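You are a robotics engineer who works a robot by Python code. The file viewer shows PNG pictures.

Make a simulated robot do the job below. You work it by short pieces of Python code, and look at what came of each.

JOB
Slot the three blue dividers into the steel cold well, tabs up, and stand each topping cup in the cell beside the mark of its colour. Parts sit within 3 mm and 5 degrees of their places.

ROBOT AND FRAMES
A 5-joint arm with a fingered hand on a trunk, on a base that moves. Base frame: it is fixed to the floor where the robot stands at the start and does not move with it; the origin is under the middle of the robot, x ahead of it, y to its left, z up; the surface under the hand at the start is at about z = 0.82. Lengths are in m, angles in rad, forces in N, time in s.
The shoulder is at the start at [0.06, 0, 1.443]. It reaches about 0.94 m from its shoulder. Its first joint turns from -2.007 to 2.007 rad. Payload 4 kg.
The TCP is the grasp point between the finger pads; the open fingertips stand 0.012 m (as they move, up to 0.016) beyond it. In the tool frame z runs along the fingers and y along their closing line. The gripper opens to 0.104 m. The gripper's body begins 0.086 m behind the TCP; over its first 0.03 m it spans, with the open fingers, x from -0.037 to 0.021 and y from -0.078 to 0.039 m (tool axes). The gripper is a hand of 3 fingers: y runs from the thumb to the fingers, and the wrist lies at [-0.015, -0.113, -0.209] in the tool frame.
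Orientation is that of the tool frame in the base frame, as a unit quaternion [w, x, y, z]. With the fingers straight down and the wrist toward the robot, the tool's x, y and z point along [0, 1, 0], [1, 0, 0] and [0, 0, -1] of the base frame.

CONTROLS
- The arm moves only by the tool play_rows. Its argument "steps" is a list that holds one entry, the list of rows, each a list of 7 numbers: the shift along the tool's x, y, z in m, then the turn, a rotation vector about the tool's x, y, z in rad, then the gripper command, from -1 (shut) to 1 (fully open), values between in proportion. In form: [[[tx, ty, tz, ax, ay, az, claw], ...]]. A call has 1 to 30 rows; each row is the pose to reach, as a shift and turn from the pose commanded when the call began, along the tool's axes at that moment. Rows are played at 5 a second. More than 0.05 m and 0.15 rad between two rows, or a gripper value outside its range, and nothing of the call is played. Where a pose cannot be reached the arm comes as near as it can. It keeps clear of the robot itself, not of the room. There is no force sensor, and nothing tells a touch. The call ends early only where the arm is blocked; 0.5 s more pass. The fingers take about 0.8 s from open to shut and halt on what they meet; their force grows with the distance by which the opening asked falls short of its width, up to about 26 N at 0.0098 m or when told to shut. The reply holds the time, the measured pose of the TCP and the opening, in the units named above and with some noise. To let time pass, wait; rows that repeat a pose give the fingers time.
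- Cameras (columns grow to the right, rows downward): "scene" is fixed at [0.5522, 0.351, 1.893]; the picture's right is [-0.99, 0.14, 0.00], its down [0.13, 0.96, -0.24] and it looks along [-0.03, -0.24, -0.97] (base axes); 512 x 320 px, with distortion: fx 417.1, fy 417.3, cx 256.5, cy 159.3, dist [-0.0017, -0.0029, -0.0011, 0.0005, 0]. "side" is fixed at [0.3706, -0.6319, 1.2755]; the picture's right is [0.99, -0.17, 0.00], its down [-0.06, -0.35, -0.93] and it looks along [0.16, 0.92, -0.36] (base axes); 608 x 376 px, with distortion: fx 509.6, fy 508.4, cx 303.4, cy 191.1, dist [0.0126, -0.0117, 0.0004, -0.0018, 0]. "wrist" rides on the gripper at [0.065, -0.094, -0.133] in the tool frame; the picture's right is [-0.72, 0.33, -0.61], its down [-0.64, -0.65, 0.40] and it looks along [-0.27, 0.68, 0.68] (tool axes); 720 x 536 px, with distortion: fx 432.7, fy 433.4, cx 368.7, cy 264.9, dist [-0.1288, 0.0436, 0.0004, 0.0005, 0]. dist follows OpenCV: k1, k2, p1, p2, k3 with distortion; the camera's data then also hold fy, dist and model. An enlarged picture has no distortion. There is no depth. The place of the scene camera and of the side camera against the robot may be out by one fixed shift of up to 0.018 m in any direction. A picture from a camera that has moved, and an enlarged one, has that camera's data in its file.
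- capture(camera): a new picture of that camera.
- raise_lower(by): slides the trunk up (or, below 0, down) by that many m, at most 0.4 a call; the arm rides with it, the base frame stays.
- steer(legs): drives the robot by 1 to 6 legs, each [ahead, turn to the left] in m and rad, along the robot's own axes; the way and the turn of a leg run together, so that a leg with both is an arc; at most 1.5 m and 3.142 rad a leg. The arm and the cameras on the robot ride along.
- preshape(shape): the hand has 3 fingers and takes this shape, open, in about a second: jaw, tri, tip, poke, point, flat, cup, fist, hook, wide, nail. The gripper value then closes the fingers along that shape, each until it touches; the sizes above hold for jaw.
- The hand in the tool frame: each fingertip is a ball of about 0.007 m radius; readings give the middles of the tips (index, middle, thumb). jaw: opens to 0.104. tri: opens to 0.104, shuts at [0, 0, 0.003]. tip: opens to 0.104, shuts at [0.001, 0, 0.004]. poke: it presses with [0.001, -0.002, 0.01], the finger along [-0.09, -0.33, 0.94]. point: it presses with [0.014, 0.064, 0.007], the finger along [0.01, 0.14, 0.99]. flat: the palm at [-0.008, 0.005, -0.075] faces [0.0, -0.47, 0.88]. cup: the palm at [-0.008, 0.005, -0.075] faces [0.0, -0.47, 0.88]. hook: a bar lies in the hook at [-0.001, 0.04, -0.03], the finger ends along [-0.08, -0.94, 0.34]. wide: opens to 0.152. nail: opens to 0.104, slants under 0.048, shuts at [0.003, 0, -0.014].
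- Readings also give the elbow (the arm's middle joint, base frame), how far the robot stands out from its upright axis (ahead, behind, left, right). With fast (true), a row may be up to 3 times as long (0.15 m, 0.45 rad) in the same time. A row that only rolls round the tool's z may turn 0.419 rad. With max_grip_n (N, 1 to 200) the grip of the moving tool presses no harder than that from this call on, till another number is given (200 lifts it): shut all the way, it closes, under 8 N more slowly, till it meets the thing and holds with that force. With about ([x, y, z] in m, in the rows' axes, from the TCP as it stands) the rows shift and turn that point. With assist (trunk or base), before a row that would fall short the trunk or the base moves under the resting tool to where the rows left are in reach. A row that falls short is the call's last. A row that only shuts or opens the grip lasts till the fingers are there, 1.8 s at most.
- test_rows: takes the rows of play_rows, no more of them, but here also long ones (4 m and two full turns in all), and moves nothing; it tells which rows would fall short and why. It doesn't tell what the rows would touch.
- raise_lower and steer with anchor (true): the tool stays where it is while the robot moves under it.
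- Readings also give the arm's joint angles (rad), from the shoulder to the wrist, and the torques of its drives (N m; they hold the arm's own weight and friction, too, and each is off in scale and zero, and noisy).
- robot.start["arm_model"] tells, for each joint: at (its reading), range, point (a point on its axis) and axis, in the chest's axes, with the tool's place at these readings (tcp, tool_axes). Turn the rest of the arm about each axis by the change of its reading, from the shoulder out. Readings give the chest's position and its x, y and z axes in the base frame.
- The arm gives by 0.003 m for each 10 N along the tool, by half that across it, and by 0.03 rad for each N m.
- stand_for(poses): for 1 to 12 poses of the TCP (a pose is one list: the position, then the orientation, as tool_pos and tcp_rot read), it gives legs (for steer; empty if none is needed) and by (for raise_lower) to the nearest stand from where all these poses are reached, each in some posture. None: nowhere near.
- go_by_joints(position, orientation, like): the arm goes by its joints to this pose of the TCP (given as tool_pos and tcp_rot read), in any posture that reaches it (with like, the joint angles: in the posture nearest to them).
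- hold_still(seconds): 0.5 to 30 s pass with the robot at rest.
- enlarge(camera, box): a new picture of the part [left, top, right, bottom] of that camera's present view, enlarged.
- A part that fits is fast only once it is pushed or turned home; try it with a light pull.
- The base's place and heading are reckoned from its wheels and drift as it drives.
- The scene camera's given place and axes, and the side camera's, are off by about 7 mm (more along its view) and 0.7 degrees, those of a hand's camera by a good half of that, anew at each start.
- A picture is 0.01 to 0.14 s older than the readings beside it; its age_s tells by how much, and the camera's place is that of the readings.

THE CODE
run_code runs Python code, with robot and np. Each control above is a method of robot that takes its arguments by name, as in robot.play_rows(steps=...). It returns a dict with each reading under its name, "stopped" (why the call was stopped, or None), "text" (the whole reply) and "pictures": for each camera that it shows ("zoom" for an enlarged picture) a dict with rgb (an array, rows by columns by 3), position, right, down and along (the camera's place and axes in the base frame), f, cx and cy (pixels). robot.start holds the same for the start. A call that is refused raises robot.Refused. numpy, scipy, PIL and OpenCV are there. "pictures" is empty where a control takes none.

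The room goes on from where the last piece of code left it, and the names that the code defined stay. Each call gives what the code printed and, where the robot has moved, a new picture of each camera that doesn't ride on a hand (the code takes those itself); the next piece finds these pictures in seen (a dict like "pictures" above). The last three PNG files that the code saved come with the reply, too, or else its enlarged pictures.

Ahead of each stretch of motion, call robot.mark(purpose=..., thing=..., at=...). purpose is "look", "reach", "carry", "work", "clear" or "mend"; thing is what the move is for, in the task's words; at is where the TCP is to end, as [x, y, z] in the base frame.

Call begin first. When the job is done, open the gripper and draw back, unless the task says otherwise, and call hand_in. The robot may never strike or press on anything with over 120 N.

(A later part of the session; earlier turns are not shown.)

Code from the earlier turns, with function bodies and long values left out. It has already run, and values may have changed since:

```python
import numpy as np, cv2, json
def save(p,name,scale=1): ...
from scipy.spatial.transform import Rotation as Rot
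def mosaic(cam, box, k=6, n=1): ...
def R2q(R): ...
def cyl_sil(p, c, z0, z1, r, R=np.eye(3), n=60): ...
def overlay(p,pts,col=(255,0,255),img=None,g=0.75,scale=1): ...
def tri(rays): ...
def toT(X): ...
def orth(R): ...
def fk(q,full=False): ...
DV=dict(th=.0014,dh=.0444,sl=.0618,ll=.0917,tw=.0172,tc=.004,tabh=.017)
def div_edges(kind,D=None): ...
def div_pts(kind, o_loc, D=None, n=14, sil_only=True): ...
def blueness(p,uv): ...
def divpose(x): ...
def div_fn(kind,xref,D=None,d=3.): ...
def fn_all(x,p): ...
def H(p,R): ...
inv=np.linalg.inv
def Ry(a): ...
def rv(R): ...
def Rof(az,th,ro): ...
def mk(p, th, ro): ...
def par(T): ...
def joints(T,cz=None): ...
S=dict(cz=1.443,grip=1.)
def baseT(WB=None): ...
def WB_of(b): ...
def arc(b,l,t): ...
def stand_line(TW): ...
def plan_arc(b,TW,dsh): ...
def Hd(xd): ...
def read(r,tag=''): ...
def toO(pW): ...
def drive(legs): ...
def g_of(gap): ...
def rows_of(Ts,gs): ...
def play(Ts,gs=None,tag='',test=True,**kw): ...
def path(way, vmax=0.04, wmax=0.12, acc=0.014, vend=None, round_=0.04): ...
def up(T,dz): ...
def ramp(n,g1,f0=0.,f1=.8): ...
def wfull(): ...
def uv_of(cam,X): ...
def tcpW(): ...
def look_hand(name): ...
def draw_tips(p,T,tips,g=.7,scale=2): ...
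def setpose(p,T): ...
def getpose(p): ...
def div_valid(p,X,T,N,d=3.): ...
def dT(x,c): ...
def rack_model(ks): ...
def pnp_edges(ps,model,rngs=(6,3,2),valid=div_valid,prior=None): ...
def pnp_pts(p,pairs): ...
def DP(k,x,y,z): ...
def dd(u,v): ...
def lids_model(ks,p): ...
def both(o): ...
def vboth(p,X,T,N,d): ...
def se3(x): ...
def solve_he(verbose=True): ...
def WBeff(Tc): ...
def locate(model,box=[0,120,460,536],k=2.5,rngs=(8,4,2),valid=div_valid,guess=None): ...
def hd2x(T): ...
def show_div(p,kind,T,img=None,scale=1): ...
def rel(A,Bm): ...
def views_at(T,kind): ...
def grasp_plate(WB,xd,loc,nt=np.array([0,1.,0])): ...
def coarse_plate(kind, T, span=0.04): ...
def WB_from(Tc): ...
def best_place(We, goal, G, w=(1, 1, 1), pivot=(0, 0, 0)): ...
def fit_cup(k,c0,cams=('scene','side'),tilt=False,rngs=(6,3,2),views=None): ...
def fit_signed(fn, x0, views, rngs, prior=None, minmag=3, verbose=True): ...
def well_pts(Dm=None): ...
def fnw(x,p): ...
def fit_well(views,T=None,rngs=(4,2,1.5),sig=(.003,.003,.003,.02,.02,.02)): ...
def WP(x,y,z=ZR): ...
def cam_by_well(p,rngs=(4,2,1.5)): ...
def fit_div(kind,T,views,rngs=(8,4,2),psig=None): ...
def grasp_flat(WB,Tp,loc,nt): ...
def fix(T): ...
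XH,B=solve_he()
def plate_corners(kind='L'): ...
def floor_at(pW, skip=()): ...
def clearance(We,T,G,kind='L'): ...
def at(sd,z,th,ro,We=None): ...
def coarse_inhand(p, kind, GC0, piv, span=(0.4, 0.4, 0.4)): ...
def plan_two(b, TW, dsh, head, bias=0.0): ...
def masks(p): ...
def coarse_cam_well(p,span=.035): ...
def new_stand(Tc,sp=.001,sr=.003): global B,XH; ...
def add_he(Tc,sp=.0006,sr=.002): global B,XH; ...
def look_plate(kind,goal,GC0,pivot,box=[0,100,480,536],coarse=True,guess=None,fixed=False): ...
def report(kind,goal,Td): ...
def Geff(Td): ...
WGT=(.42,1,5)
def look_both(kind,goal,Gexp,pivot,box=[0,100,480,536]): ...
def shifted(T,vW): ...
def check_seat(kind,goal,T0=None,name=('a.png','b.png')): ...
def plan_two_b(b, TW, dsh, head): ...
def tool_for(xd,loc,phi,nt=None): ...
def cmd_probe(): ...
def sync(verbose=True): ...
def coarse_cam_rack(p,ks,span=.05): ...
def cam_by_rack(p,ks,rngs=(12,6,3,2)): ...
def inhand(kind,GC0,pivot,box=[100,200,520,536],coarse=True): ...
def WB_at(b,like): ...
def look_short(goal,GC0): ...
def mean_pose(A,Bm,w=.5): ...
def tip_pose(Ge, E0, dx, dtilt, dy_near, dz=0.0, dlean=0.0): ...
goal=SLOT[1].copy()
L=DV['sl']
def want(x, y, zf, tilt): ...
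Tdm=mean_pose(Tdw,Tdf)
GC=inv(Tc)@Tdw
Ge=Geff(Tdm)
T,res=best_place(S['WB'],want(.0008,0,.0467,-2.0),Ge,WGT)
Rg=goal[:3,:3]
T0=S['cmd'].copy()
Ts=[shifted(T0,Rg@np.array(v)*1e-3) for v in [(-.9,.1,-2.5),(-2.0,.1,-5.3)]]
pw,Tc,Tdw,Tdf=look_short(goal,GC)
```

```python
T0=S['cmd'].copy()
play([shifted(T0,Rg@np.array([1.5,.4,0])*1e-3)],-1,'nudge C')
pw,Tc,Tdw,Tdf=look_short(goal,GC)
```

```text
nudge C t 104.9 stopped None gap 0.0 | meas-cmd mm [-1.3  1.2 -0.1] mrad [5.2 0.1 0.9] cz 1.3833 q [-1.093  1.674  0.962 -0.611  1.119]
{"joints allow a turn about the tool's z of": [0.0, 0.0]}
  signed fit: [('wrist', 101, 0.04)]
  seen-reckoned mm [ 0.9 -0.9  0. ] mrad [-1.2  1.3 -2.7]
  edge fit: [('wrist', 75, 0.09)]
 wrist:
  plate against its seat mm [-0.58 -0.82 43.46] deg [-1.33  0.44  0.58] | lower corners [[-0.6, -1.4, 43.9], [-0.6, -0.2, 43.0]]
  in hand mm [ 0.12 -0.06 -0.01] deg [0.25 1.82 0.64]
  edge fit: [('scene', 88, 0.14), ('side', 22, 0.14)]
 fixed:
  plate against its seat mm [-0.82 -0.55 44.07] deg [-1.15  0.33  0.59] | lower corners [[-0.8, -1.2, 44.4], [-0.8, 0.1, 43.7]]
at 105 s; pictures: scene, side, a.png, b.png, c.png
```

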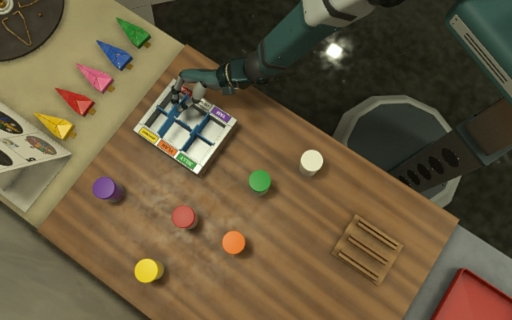

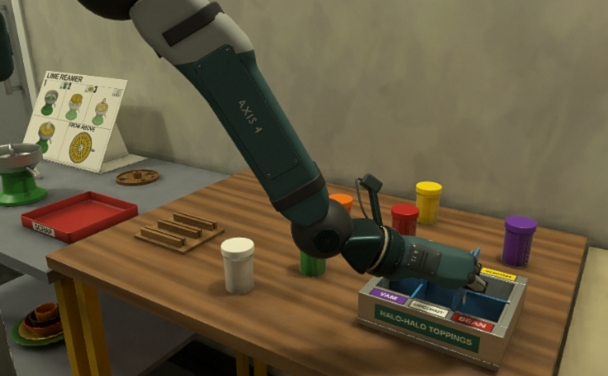

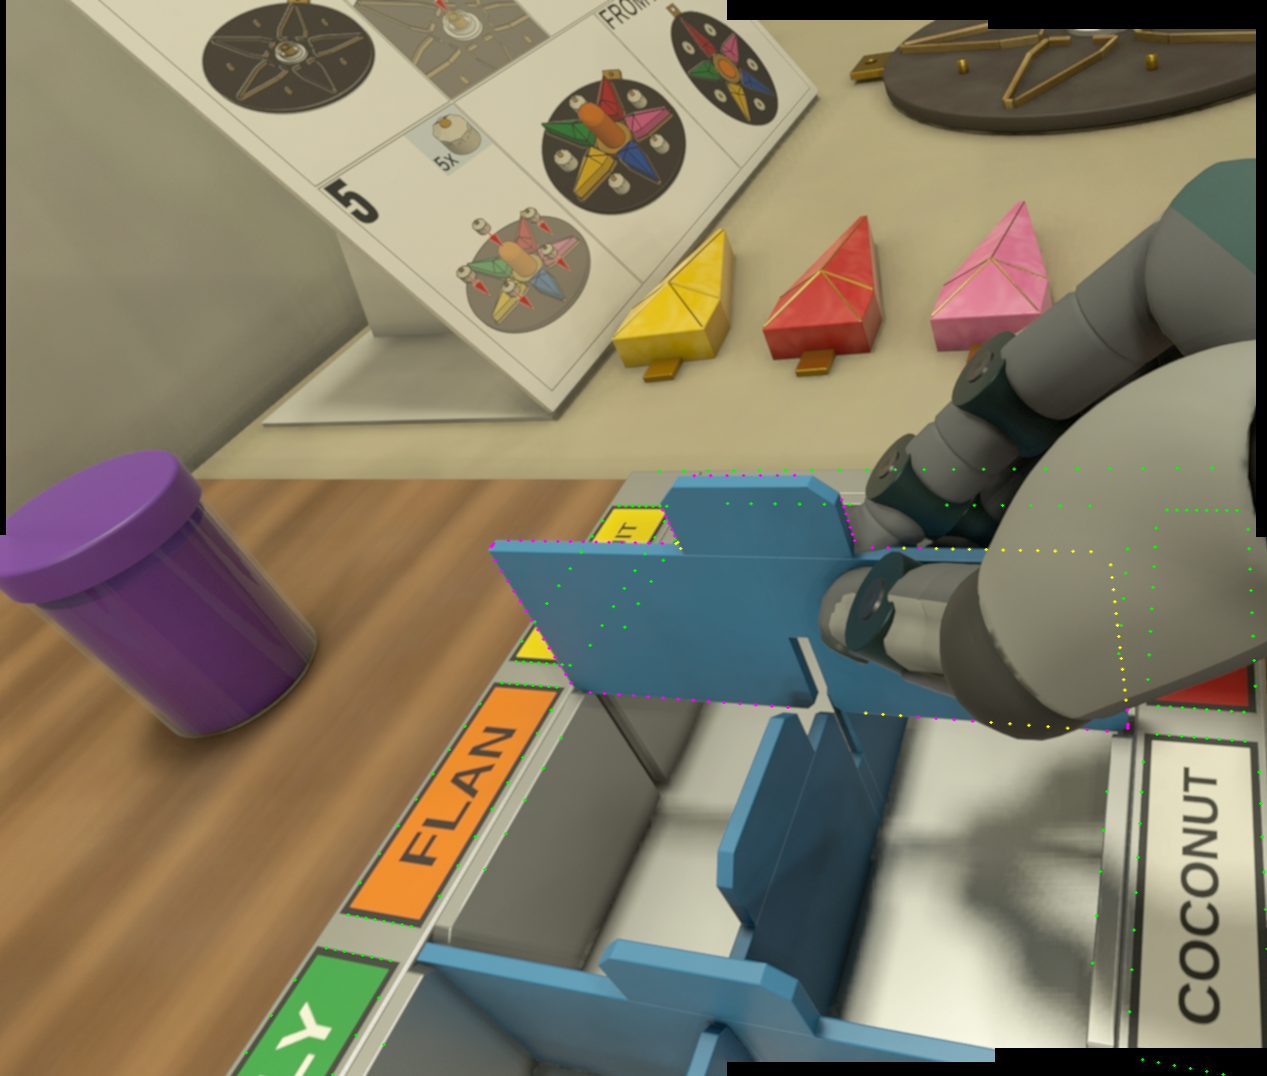

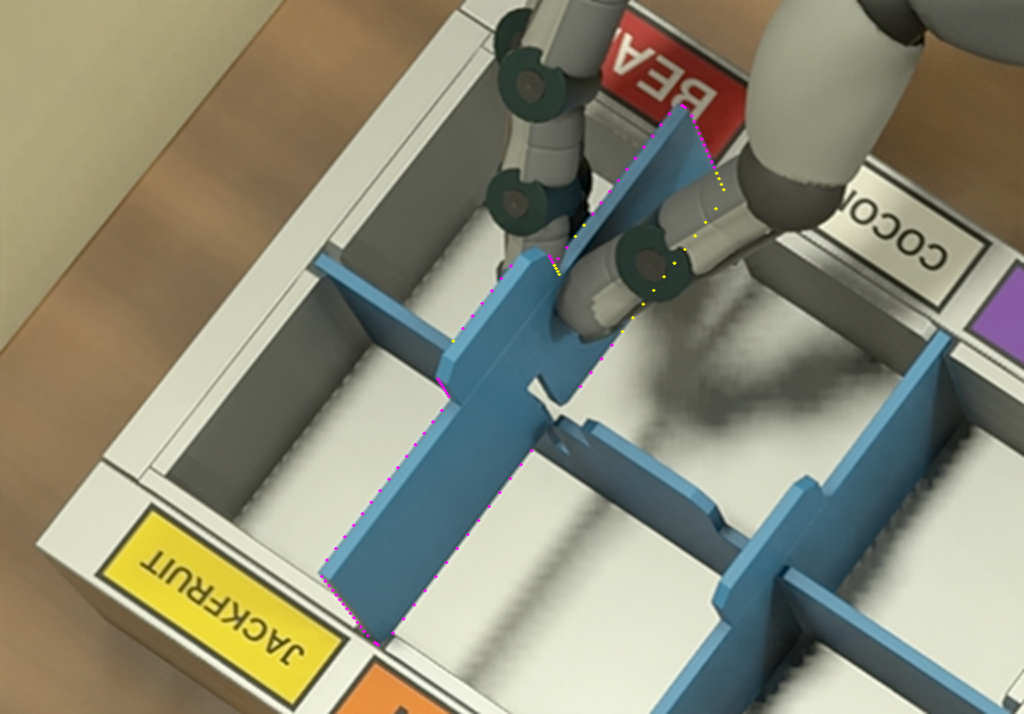

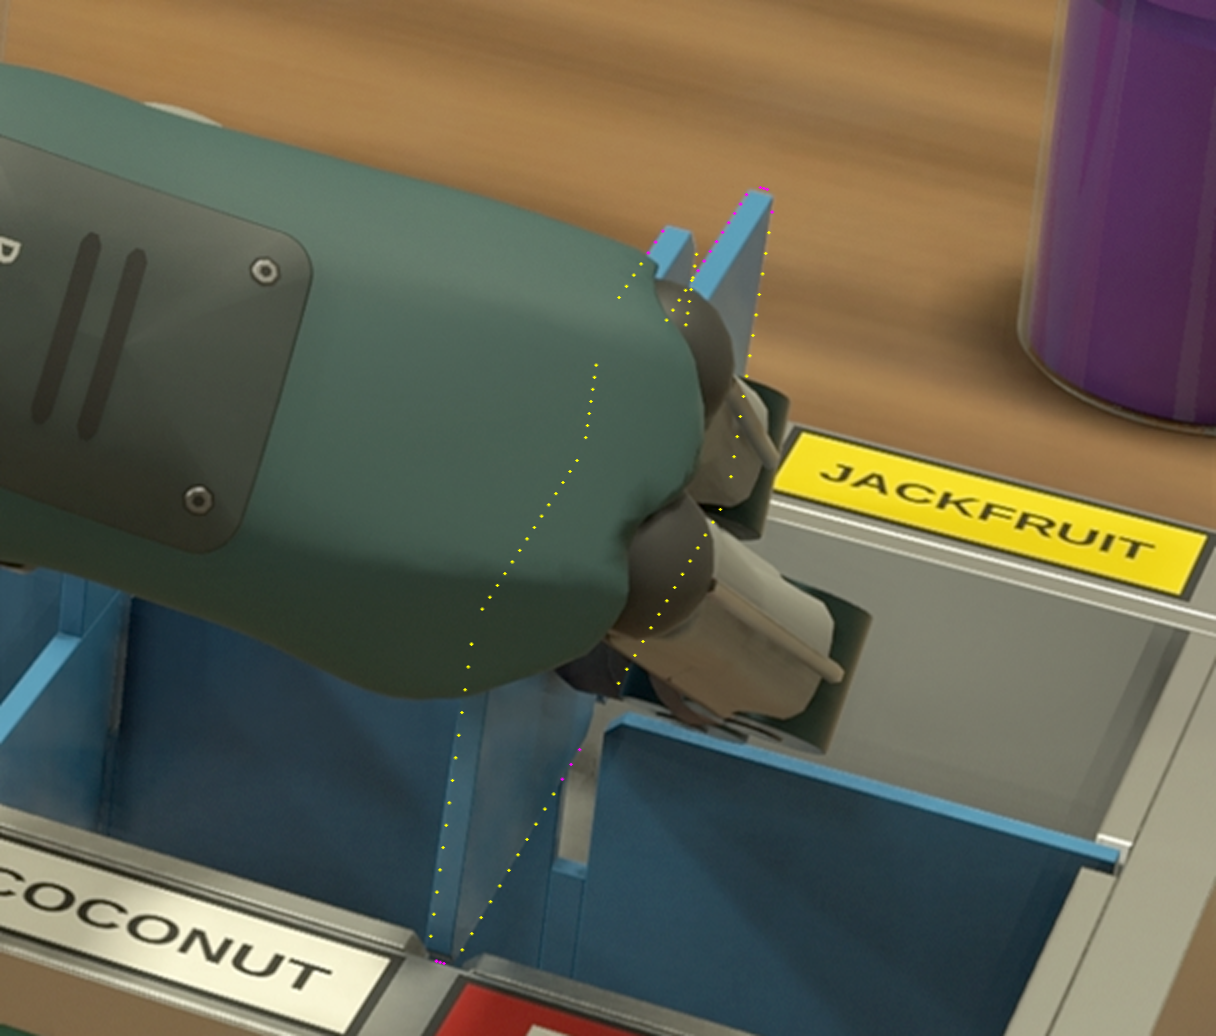

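```python
T0=S['cmd'].copy()
play([shifted(T0,Rg@np.array([.5,1.1,0])*1e-3)],-1,'nudge C')
pw,Tc,Tdw,Tdf=look_short(goal,GC)
```

```text
nudge C t 105.5 stopped None gap 0.0 | meas-cmd mm [-1.4  1.   0.6] mrad [5.3 1.  0.7] cz 1.3833 q [-1.091  1.676  0.958 -0.609  1.117]
{"joints allow a turn about the tool's z of": [0.0, 0.0]}
  signed fit: [('wrist', 107, 0.06)]
  seen-reckoned mm [ 1.  -1.4 -0.9] mrad [-1.8 -0.5 -2.5]
  edge fit: [('wrist', 74, 0.12)]
 wrist:
  plate against its seat mm [ 0.63  0.15 43.29] deg [-1.33  0.22  0.59] | lower corners [[0.6, -0.5, 43.5], [0.6, 0.8, 43.0]]
  in hand mm [ 0.18 -0.15  0.08] deg [0.19 1.61 0.74]
  edge fit: [('scene', 88, 0.13), ('side', 23, 0.21)]
 fixed:
  plate against its seat mm [ 0.41  0.43 44.1 ] deg [-1.13 -0.17  0.61] | lower corners [[0.4, -0.2, 43.9], [0.4, 1.1, 44.3]]
at 105 s; pictures: scene, side, a.png, b.png, c.png
```

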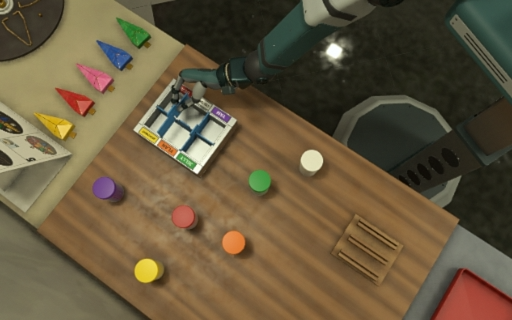

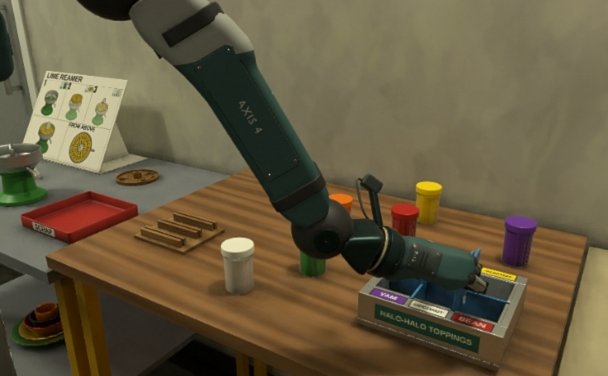

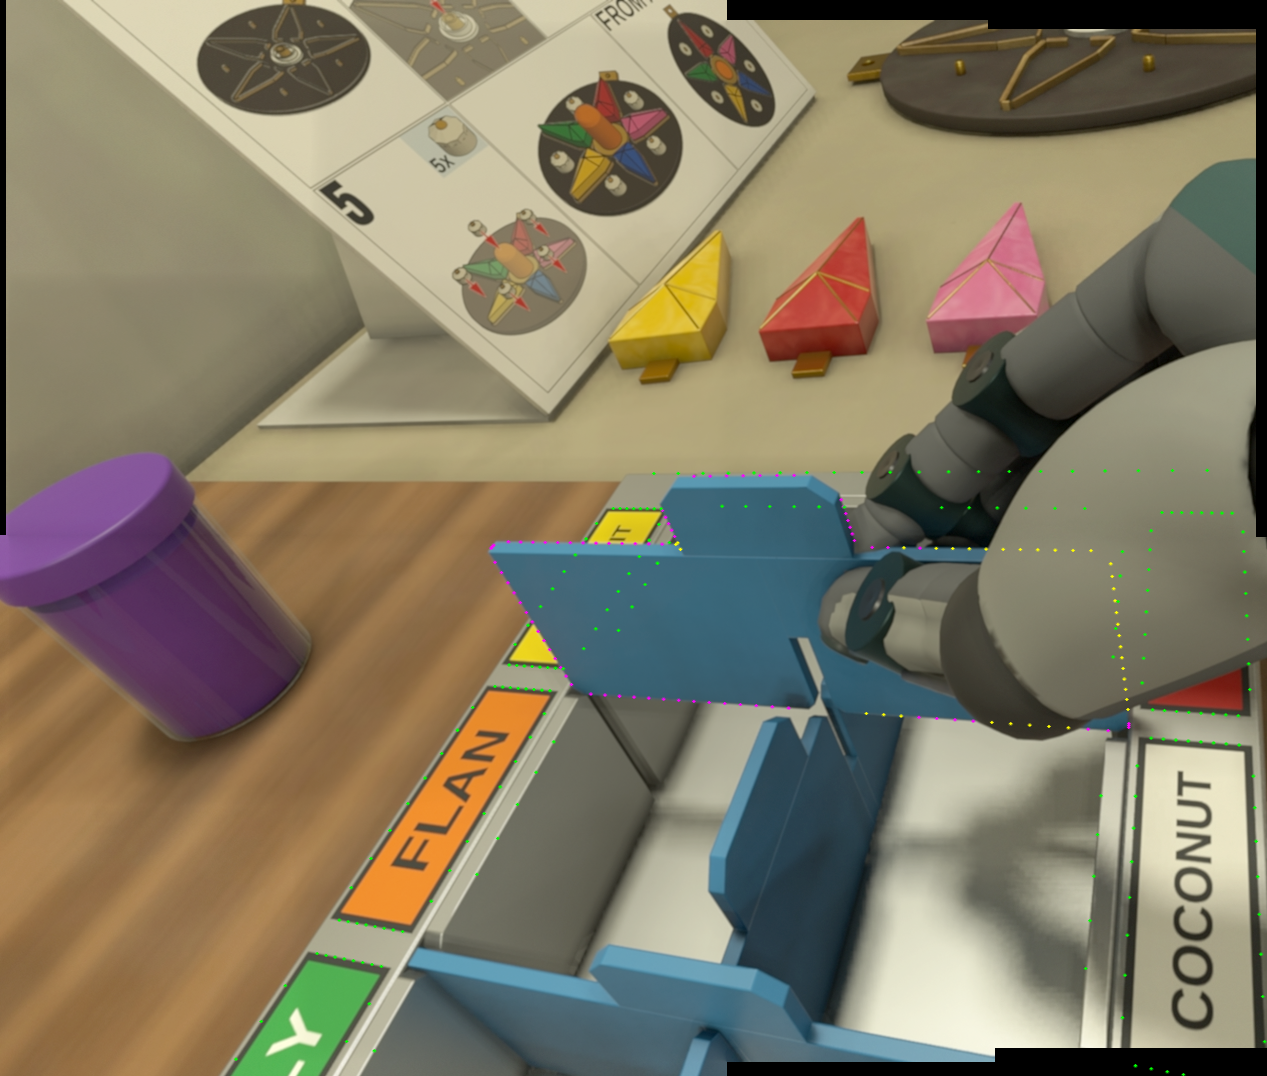

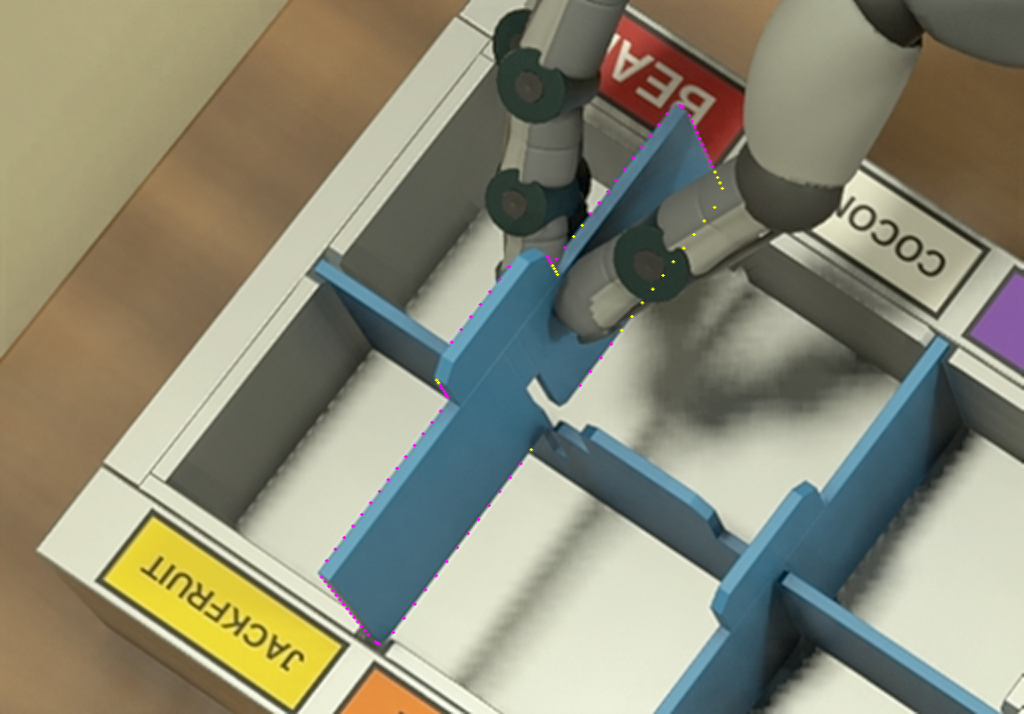

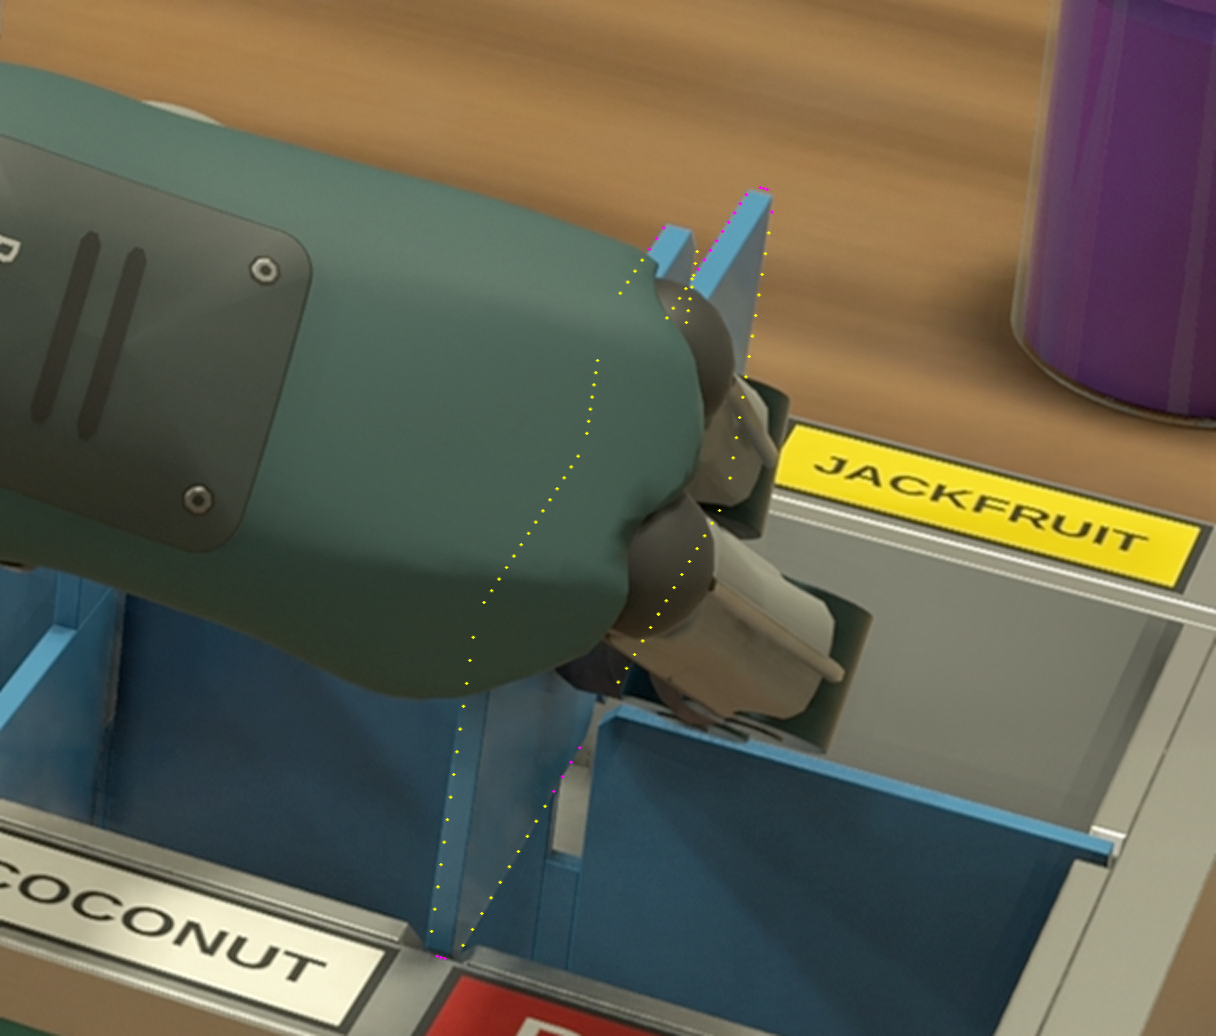

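```python
Tdm=mean_pose(Tdw,Tdf);Ge=Geff(Tdm);report('S',goal,Tdm)
for w in [(1,1,1),(.6,1,3),WGT]:
    T,res=best_place(S['WB'],want(.0001,0.0001,.0405,0),Ge,w);report('S',goal,S['WB']@T@Ge);print(joints(T)[0]-joints(S['cmd'])[0])
```

```text
plate against its seat mm [ 0.52  0.29 43.7 ] deg [-1.23  0.02  0.6 ] | lower corners [[0.5, -0.4, 43.7], [0.5, 0.9, 43.7]]
  plate against its seat mm [ 0.11  0.11 40.5 ] deg [-0.27  0.33  0.83] | lower corners [[0.1, -0.8, 40.9], [0.1, 1.0, 40.1]]
[-0.00084187  0.01828054 -0.01618582 -0.01845806 -0.00708488]
  plate against its seat mm [ 0.13  0.12 40.5 ] deg [-1.7   0.71  0.2 ] | lower corners [[0.1, -0.1, 41.3], [0.1, 0.3, 39.7]]
[ 8.43500744e-05  1.40108174e-02 -1.60458022e-02  9.08044708e-04
  1.60690301e-02]
  plate against its seat mm [ 0.12  0.12 40.5 ] deg [-2.4   0.48  0.05] | lower corners [[0.1, 0.1, 41.0], [0.1, 0.2, 40.0]]
[ 0.00026577  0.00938857 -0.01559011  0.01697947  0.02128217]
at 105 s; pictures: none, as the robot has not moved
```

```python
w=(.5,1.4,2.6)
Ta,_=best_place(S['WB'],want(-.0001,-.0001,.0422,0),Ge,w);report('S',goal,S['WB']@Ta@Ge)
Tb=up(Ta,-.003);Tb2=up(Ta,-.006)
play([Ta,Tb,Tb2],-1,'in slots C')
GC=inv(Tc)@Tdw
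pw,Tc,Tdw,Tdf=look_short(goal,GC)
```

```text
plate against its seat mm [-0.08 -0.08 42.2 ] deg [-2.13  0.31  0.23] | lower corners [[-0.1, -0.3, 42.5], [-0.1, 0.2, 41.9]]
in slots C t 106.7 stopped None gap 0.0006 | meas-cmd mm [-0.8  1.1 -0.5] mrad [ 2.5  0.1 -0.8] cz 1.3833 q [-1.091  1.7    0.929 -0.593  1.131]
{"joints allow a turn about the tool's z of": [0.0, 0.0]}
  signed fit: [('wrist', 108, 0.05)]
  seen-reckoned mm [ 0.7 -1.5 -0.1] mrad [-1.4 -2.5 -0.9]
  edge fit: [('wrist', 67, 0.12)]
 wrist:
  plate against its seat mm [ 0.75  0.06 35.54] deg [-2.09  0.3   0.12] | lower corners [[0.8, -0.1, 35.9], [0.8, 0.2, 35.2]]
  in hand mm [ 0.23 -0.11  0.19] deg [ 0.04 -0.08 -0.11]
  edge fit: [('scene', 87, 0.11), ('side', 22, 0.21)]
 fixed:
  plate against its seat mm [ 0.34  0.5  36.3 ] deg [-1.99  0.12  0.24] | lower corners [[0.3, 0.2, 36.4], [0.3, 0.7, 36.2]]
at 107 s; pictures: scene, side, a.png, b.png, c.png
```

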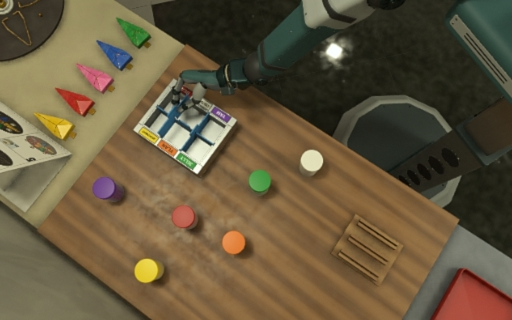

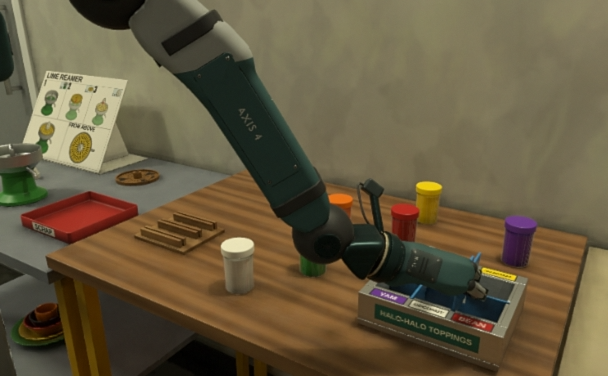

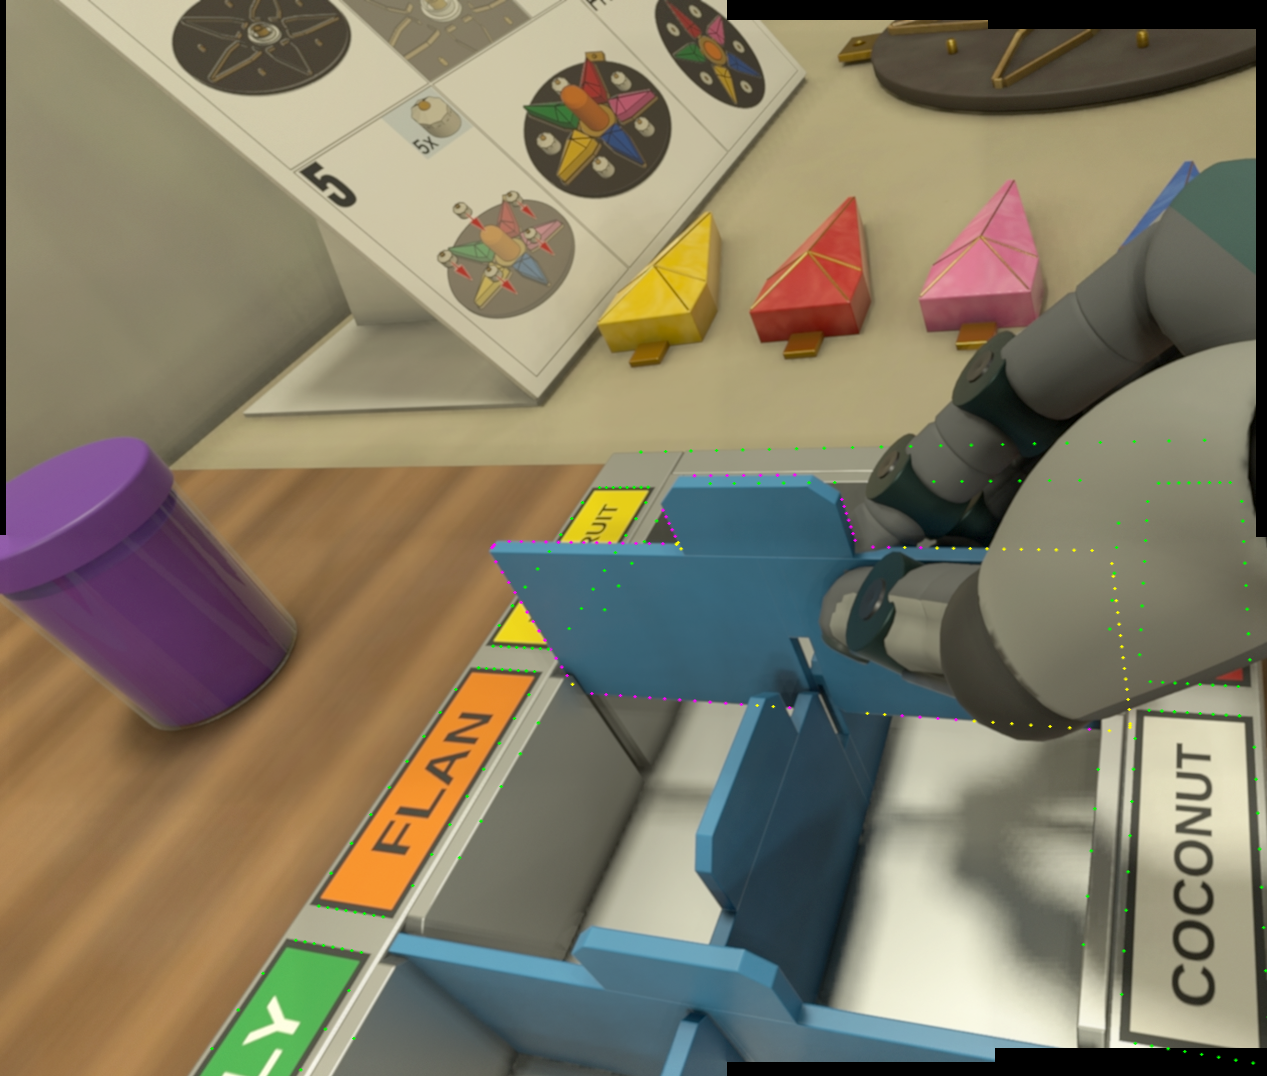

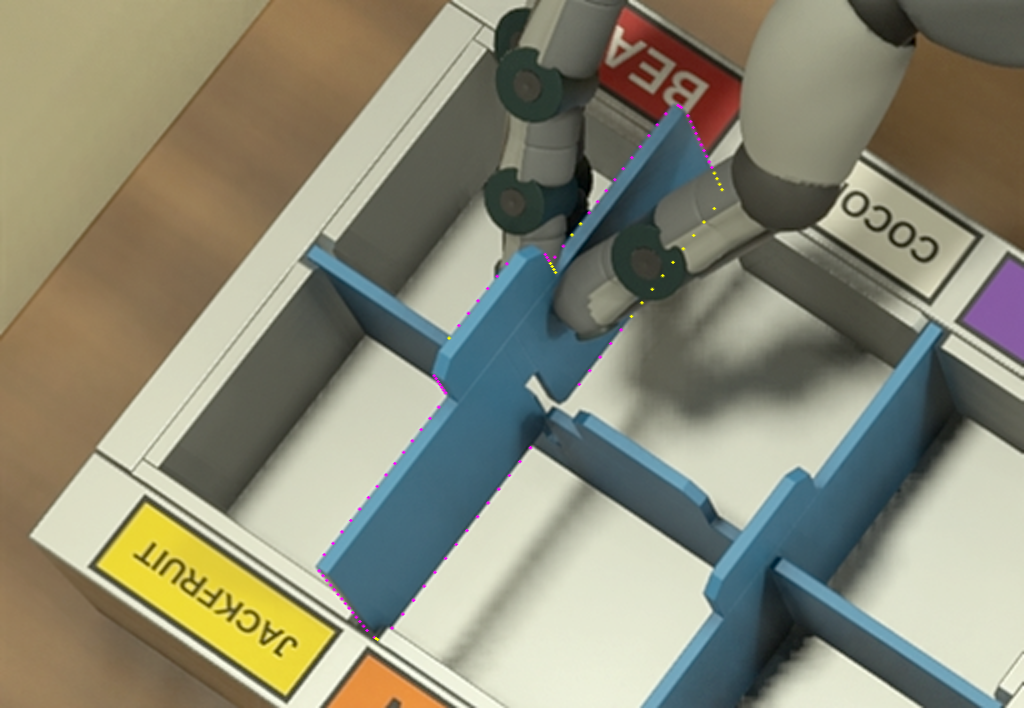

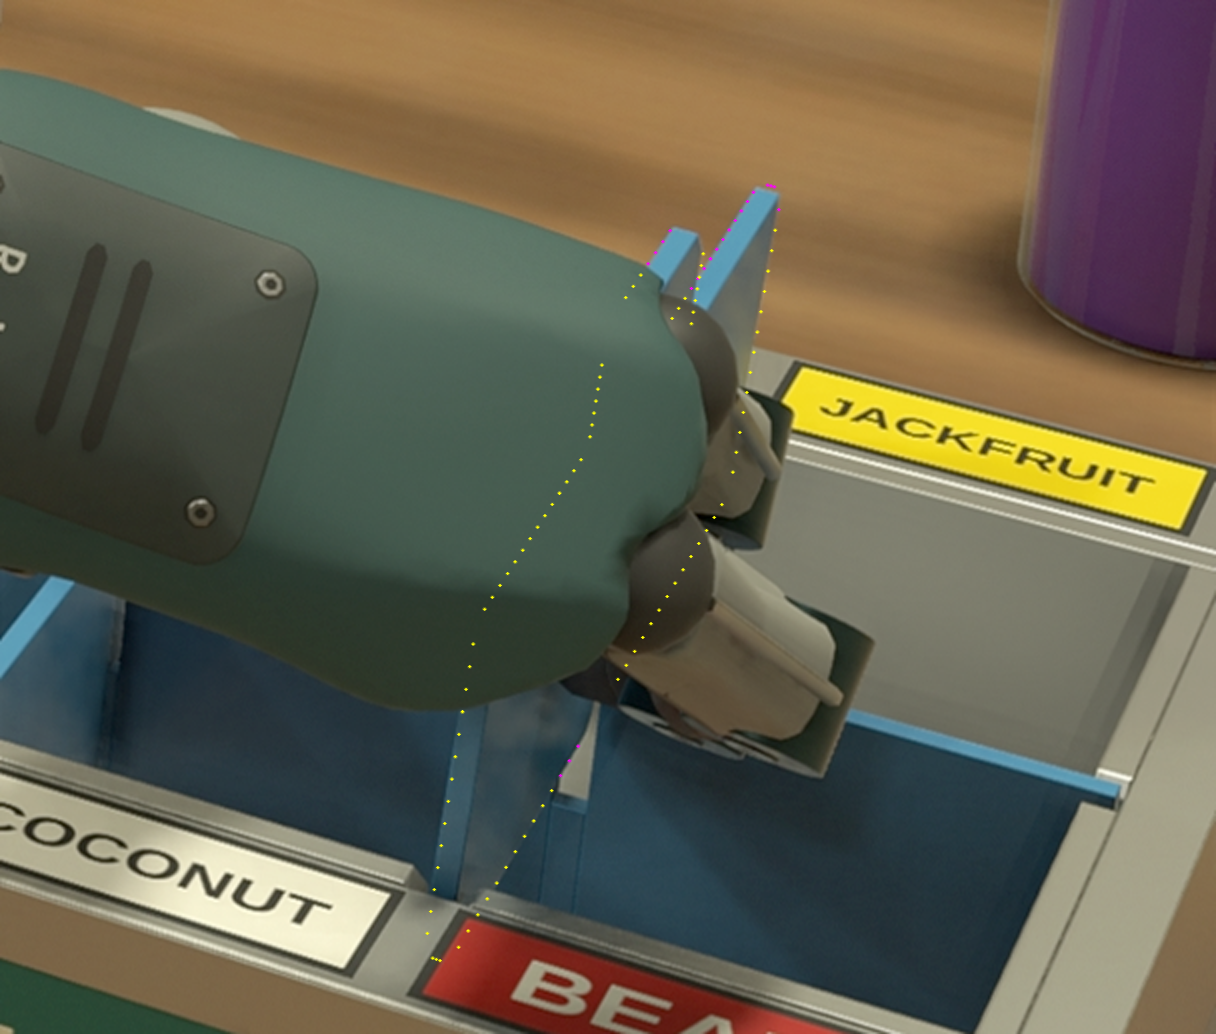

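```python
T=shifted(S['cmd'],Rg@np.array([-.3,-.3,-3])*1e-3)
play([T,T],[-1,g_of(.026)],'C release')
pw=mosaic('wrist',[0,100,520,536],k=2.5);setpose(pw,S['WB']@S['meas']@XH)
Tc=cam_by_well(pw,rngs=(12,6,3,1.5))
sc=mosaic('scene',[128,70,243,180])
Tdw=fit_div('S',goal,[pw,sc],rngs=(8,4,2),psig=np.array([.001,.001,.002,.02,.02,.02]));report('S',goal,Tdw)
save({'rgb':show_div(pw,'S',Tdw)},'a.png');save({'rgb':show_div(sc,'S',Tdw,scale=1.5)},'b.png');save(mosaic('side',[350,225,534,374]),'c.png')
```

```text
C release t 107.9 stopped None gap 0.0248 | meas-cmd mm [ 0.5 -1.  -0.6] mrad [ 2.5  0.1 -1.4] cz 1.3833 q [-1.093  1.71   0.916 -0.592  1.129]
{"joints allow a turn about the tool's z of": [0.0, 0.0]}
  signed fit: [('wrist', 118, 0.08)]
  seen-reckoned mm [-0.3  0.4  0.5] mrad [-2.  -2.7 -0.1]
  edge fit: [('wrist', 23, 0.29), ('scene', 49, 0.16)]
  plate against its seat mm [-0.73 -0.06  0.17] deg [-1.17 -0.23  0.19] | lower corners [[-0.7, -0.3, -0.1], [-0.7, 0.1, 0.4]]
at 108 s; pictures: scene, side, a.png, b.png, c.png
```

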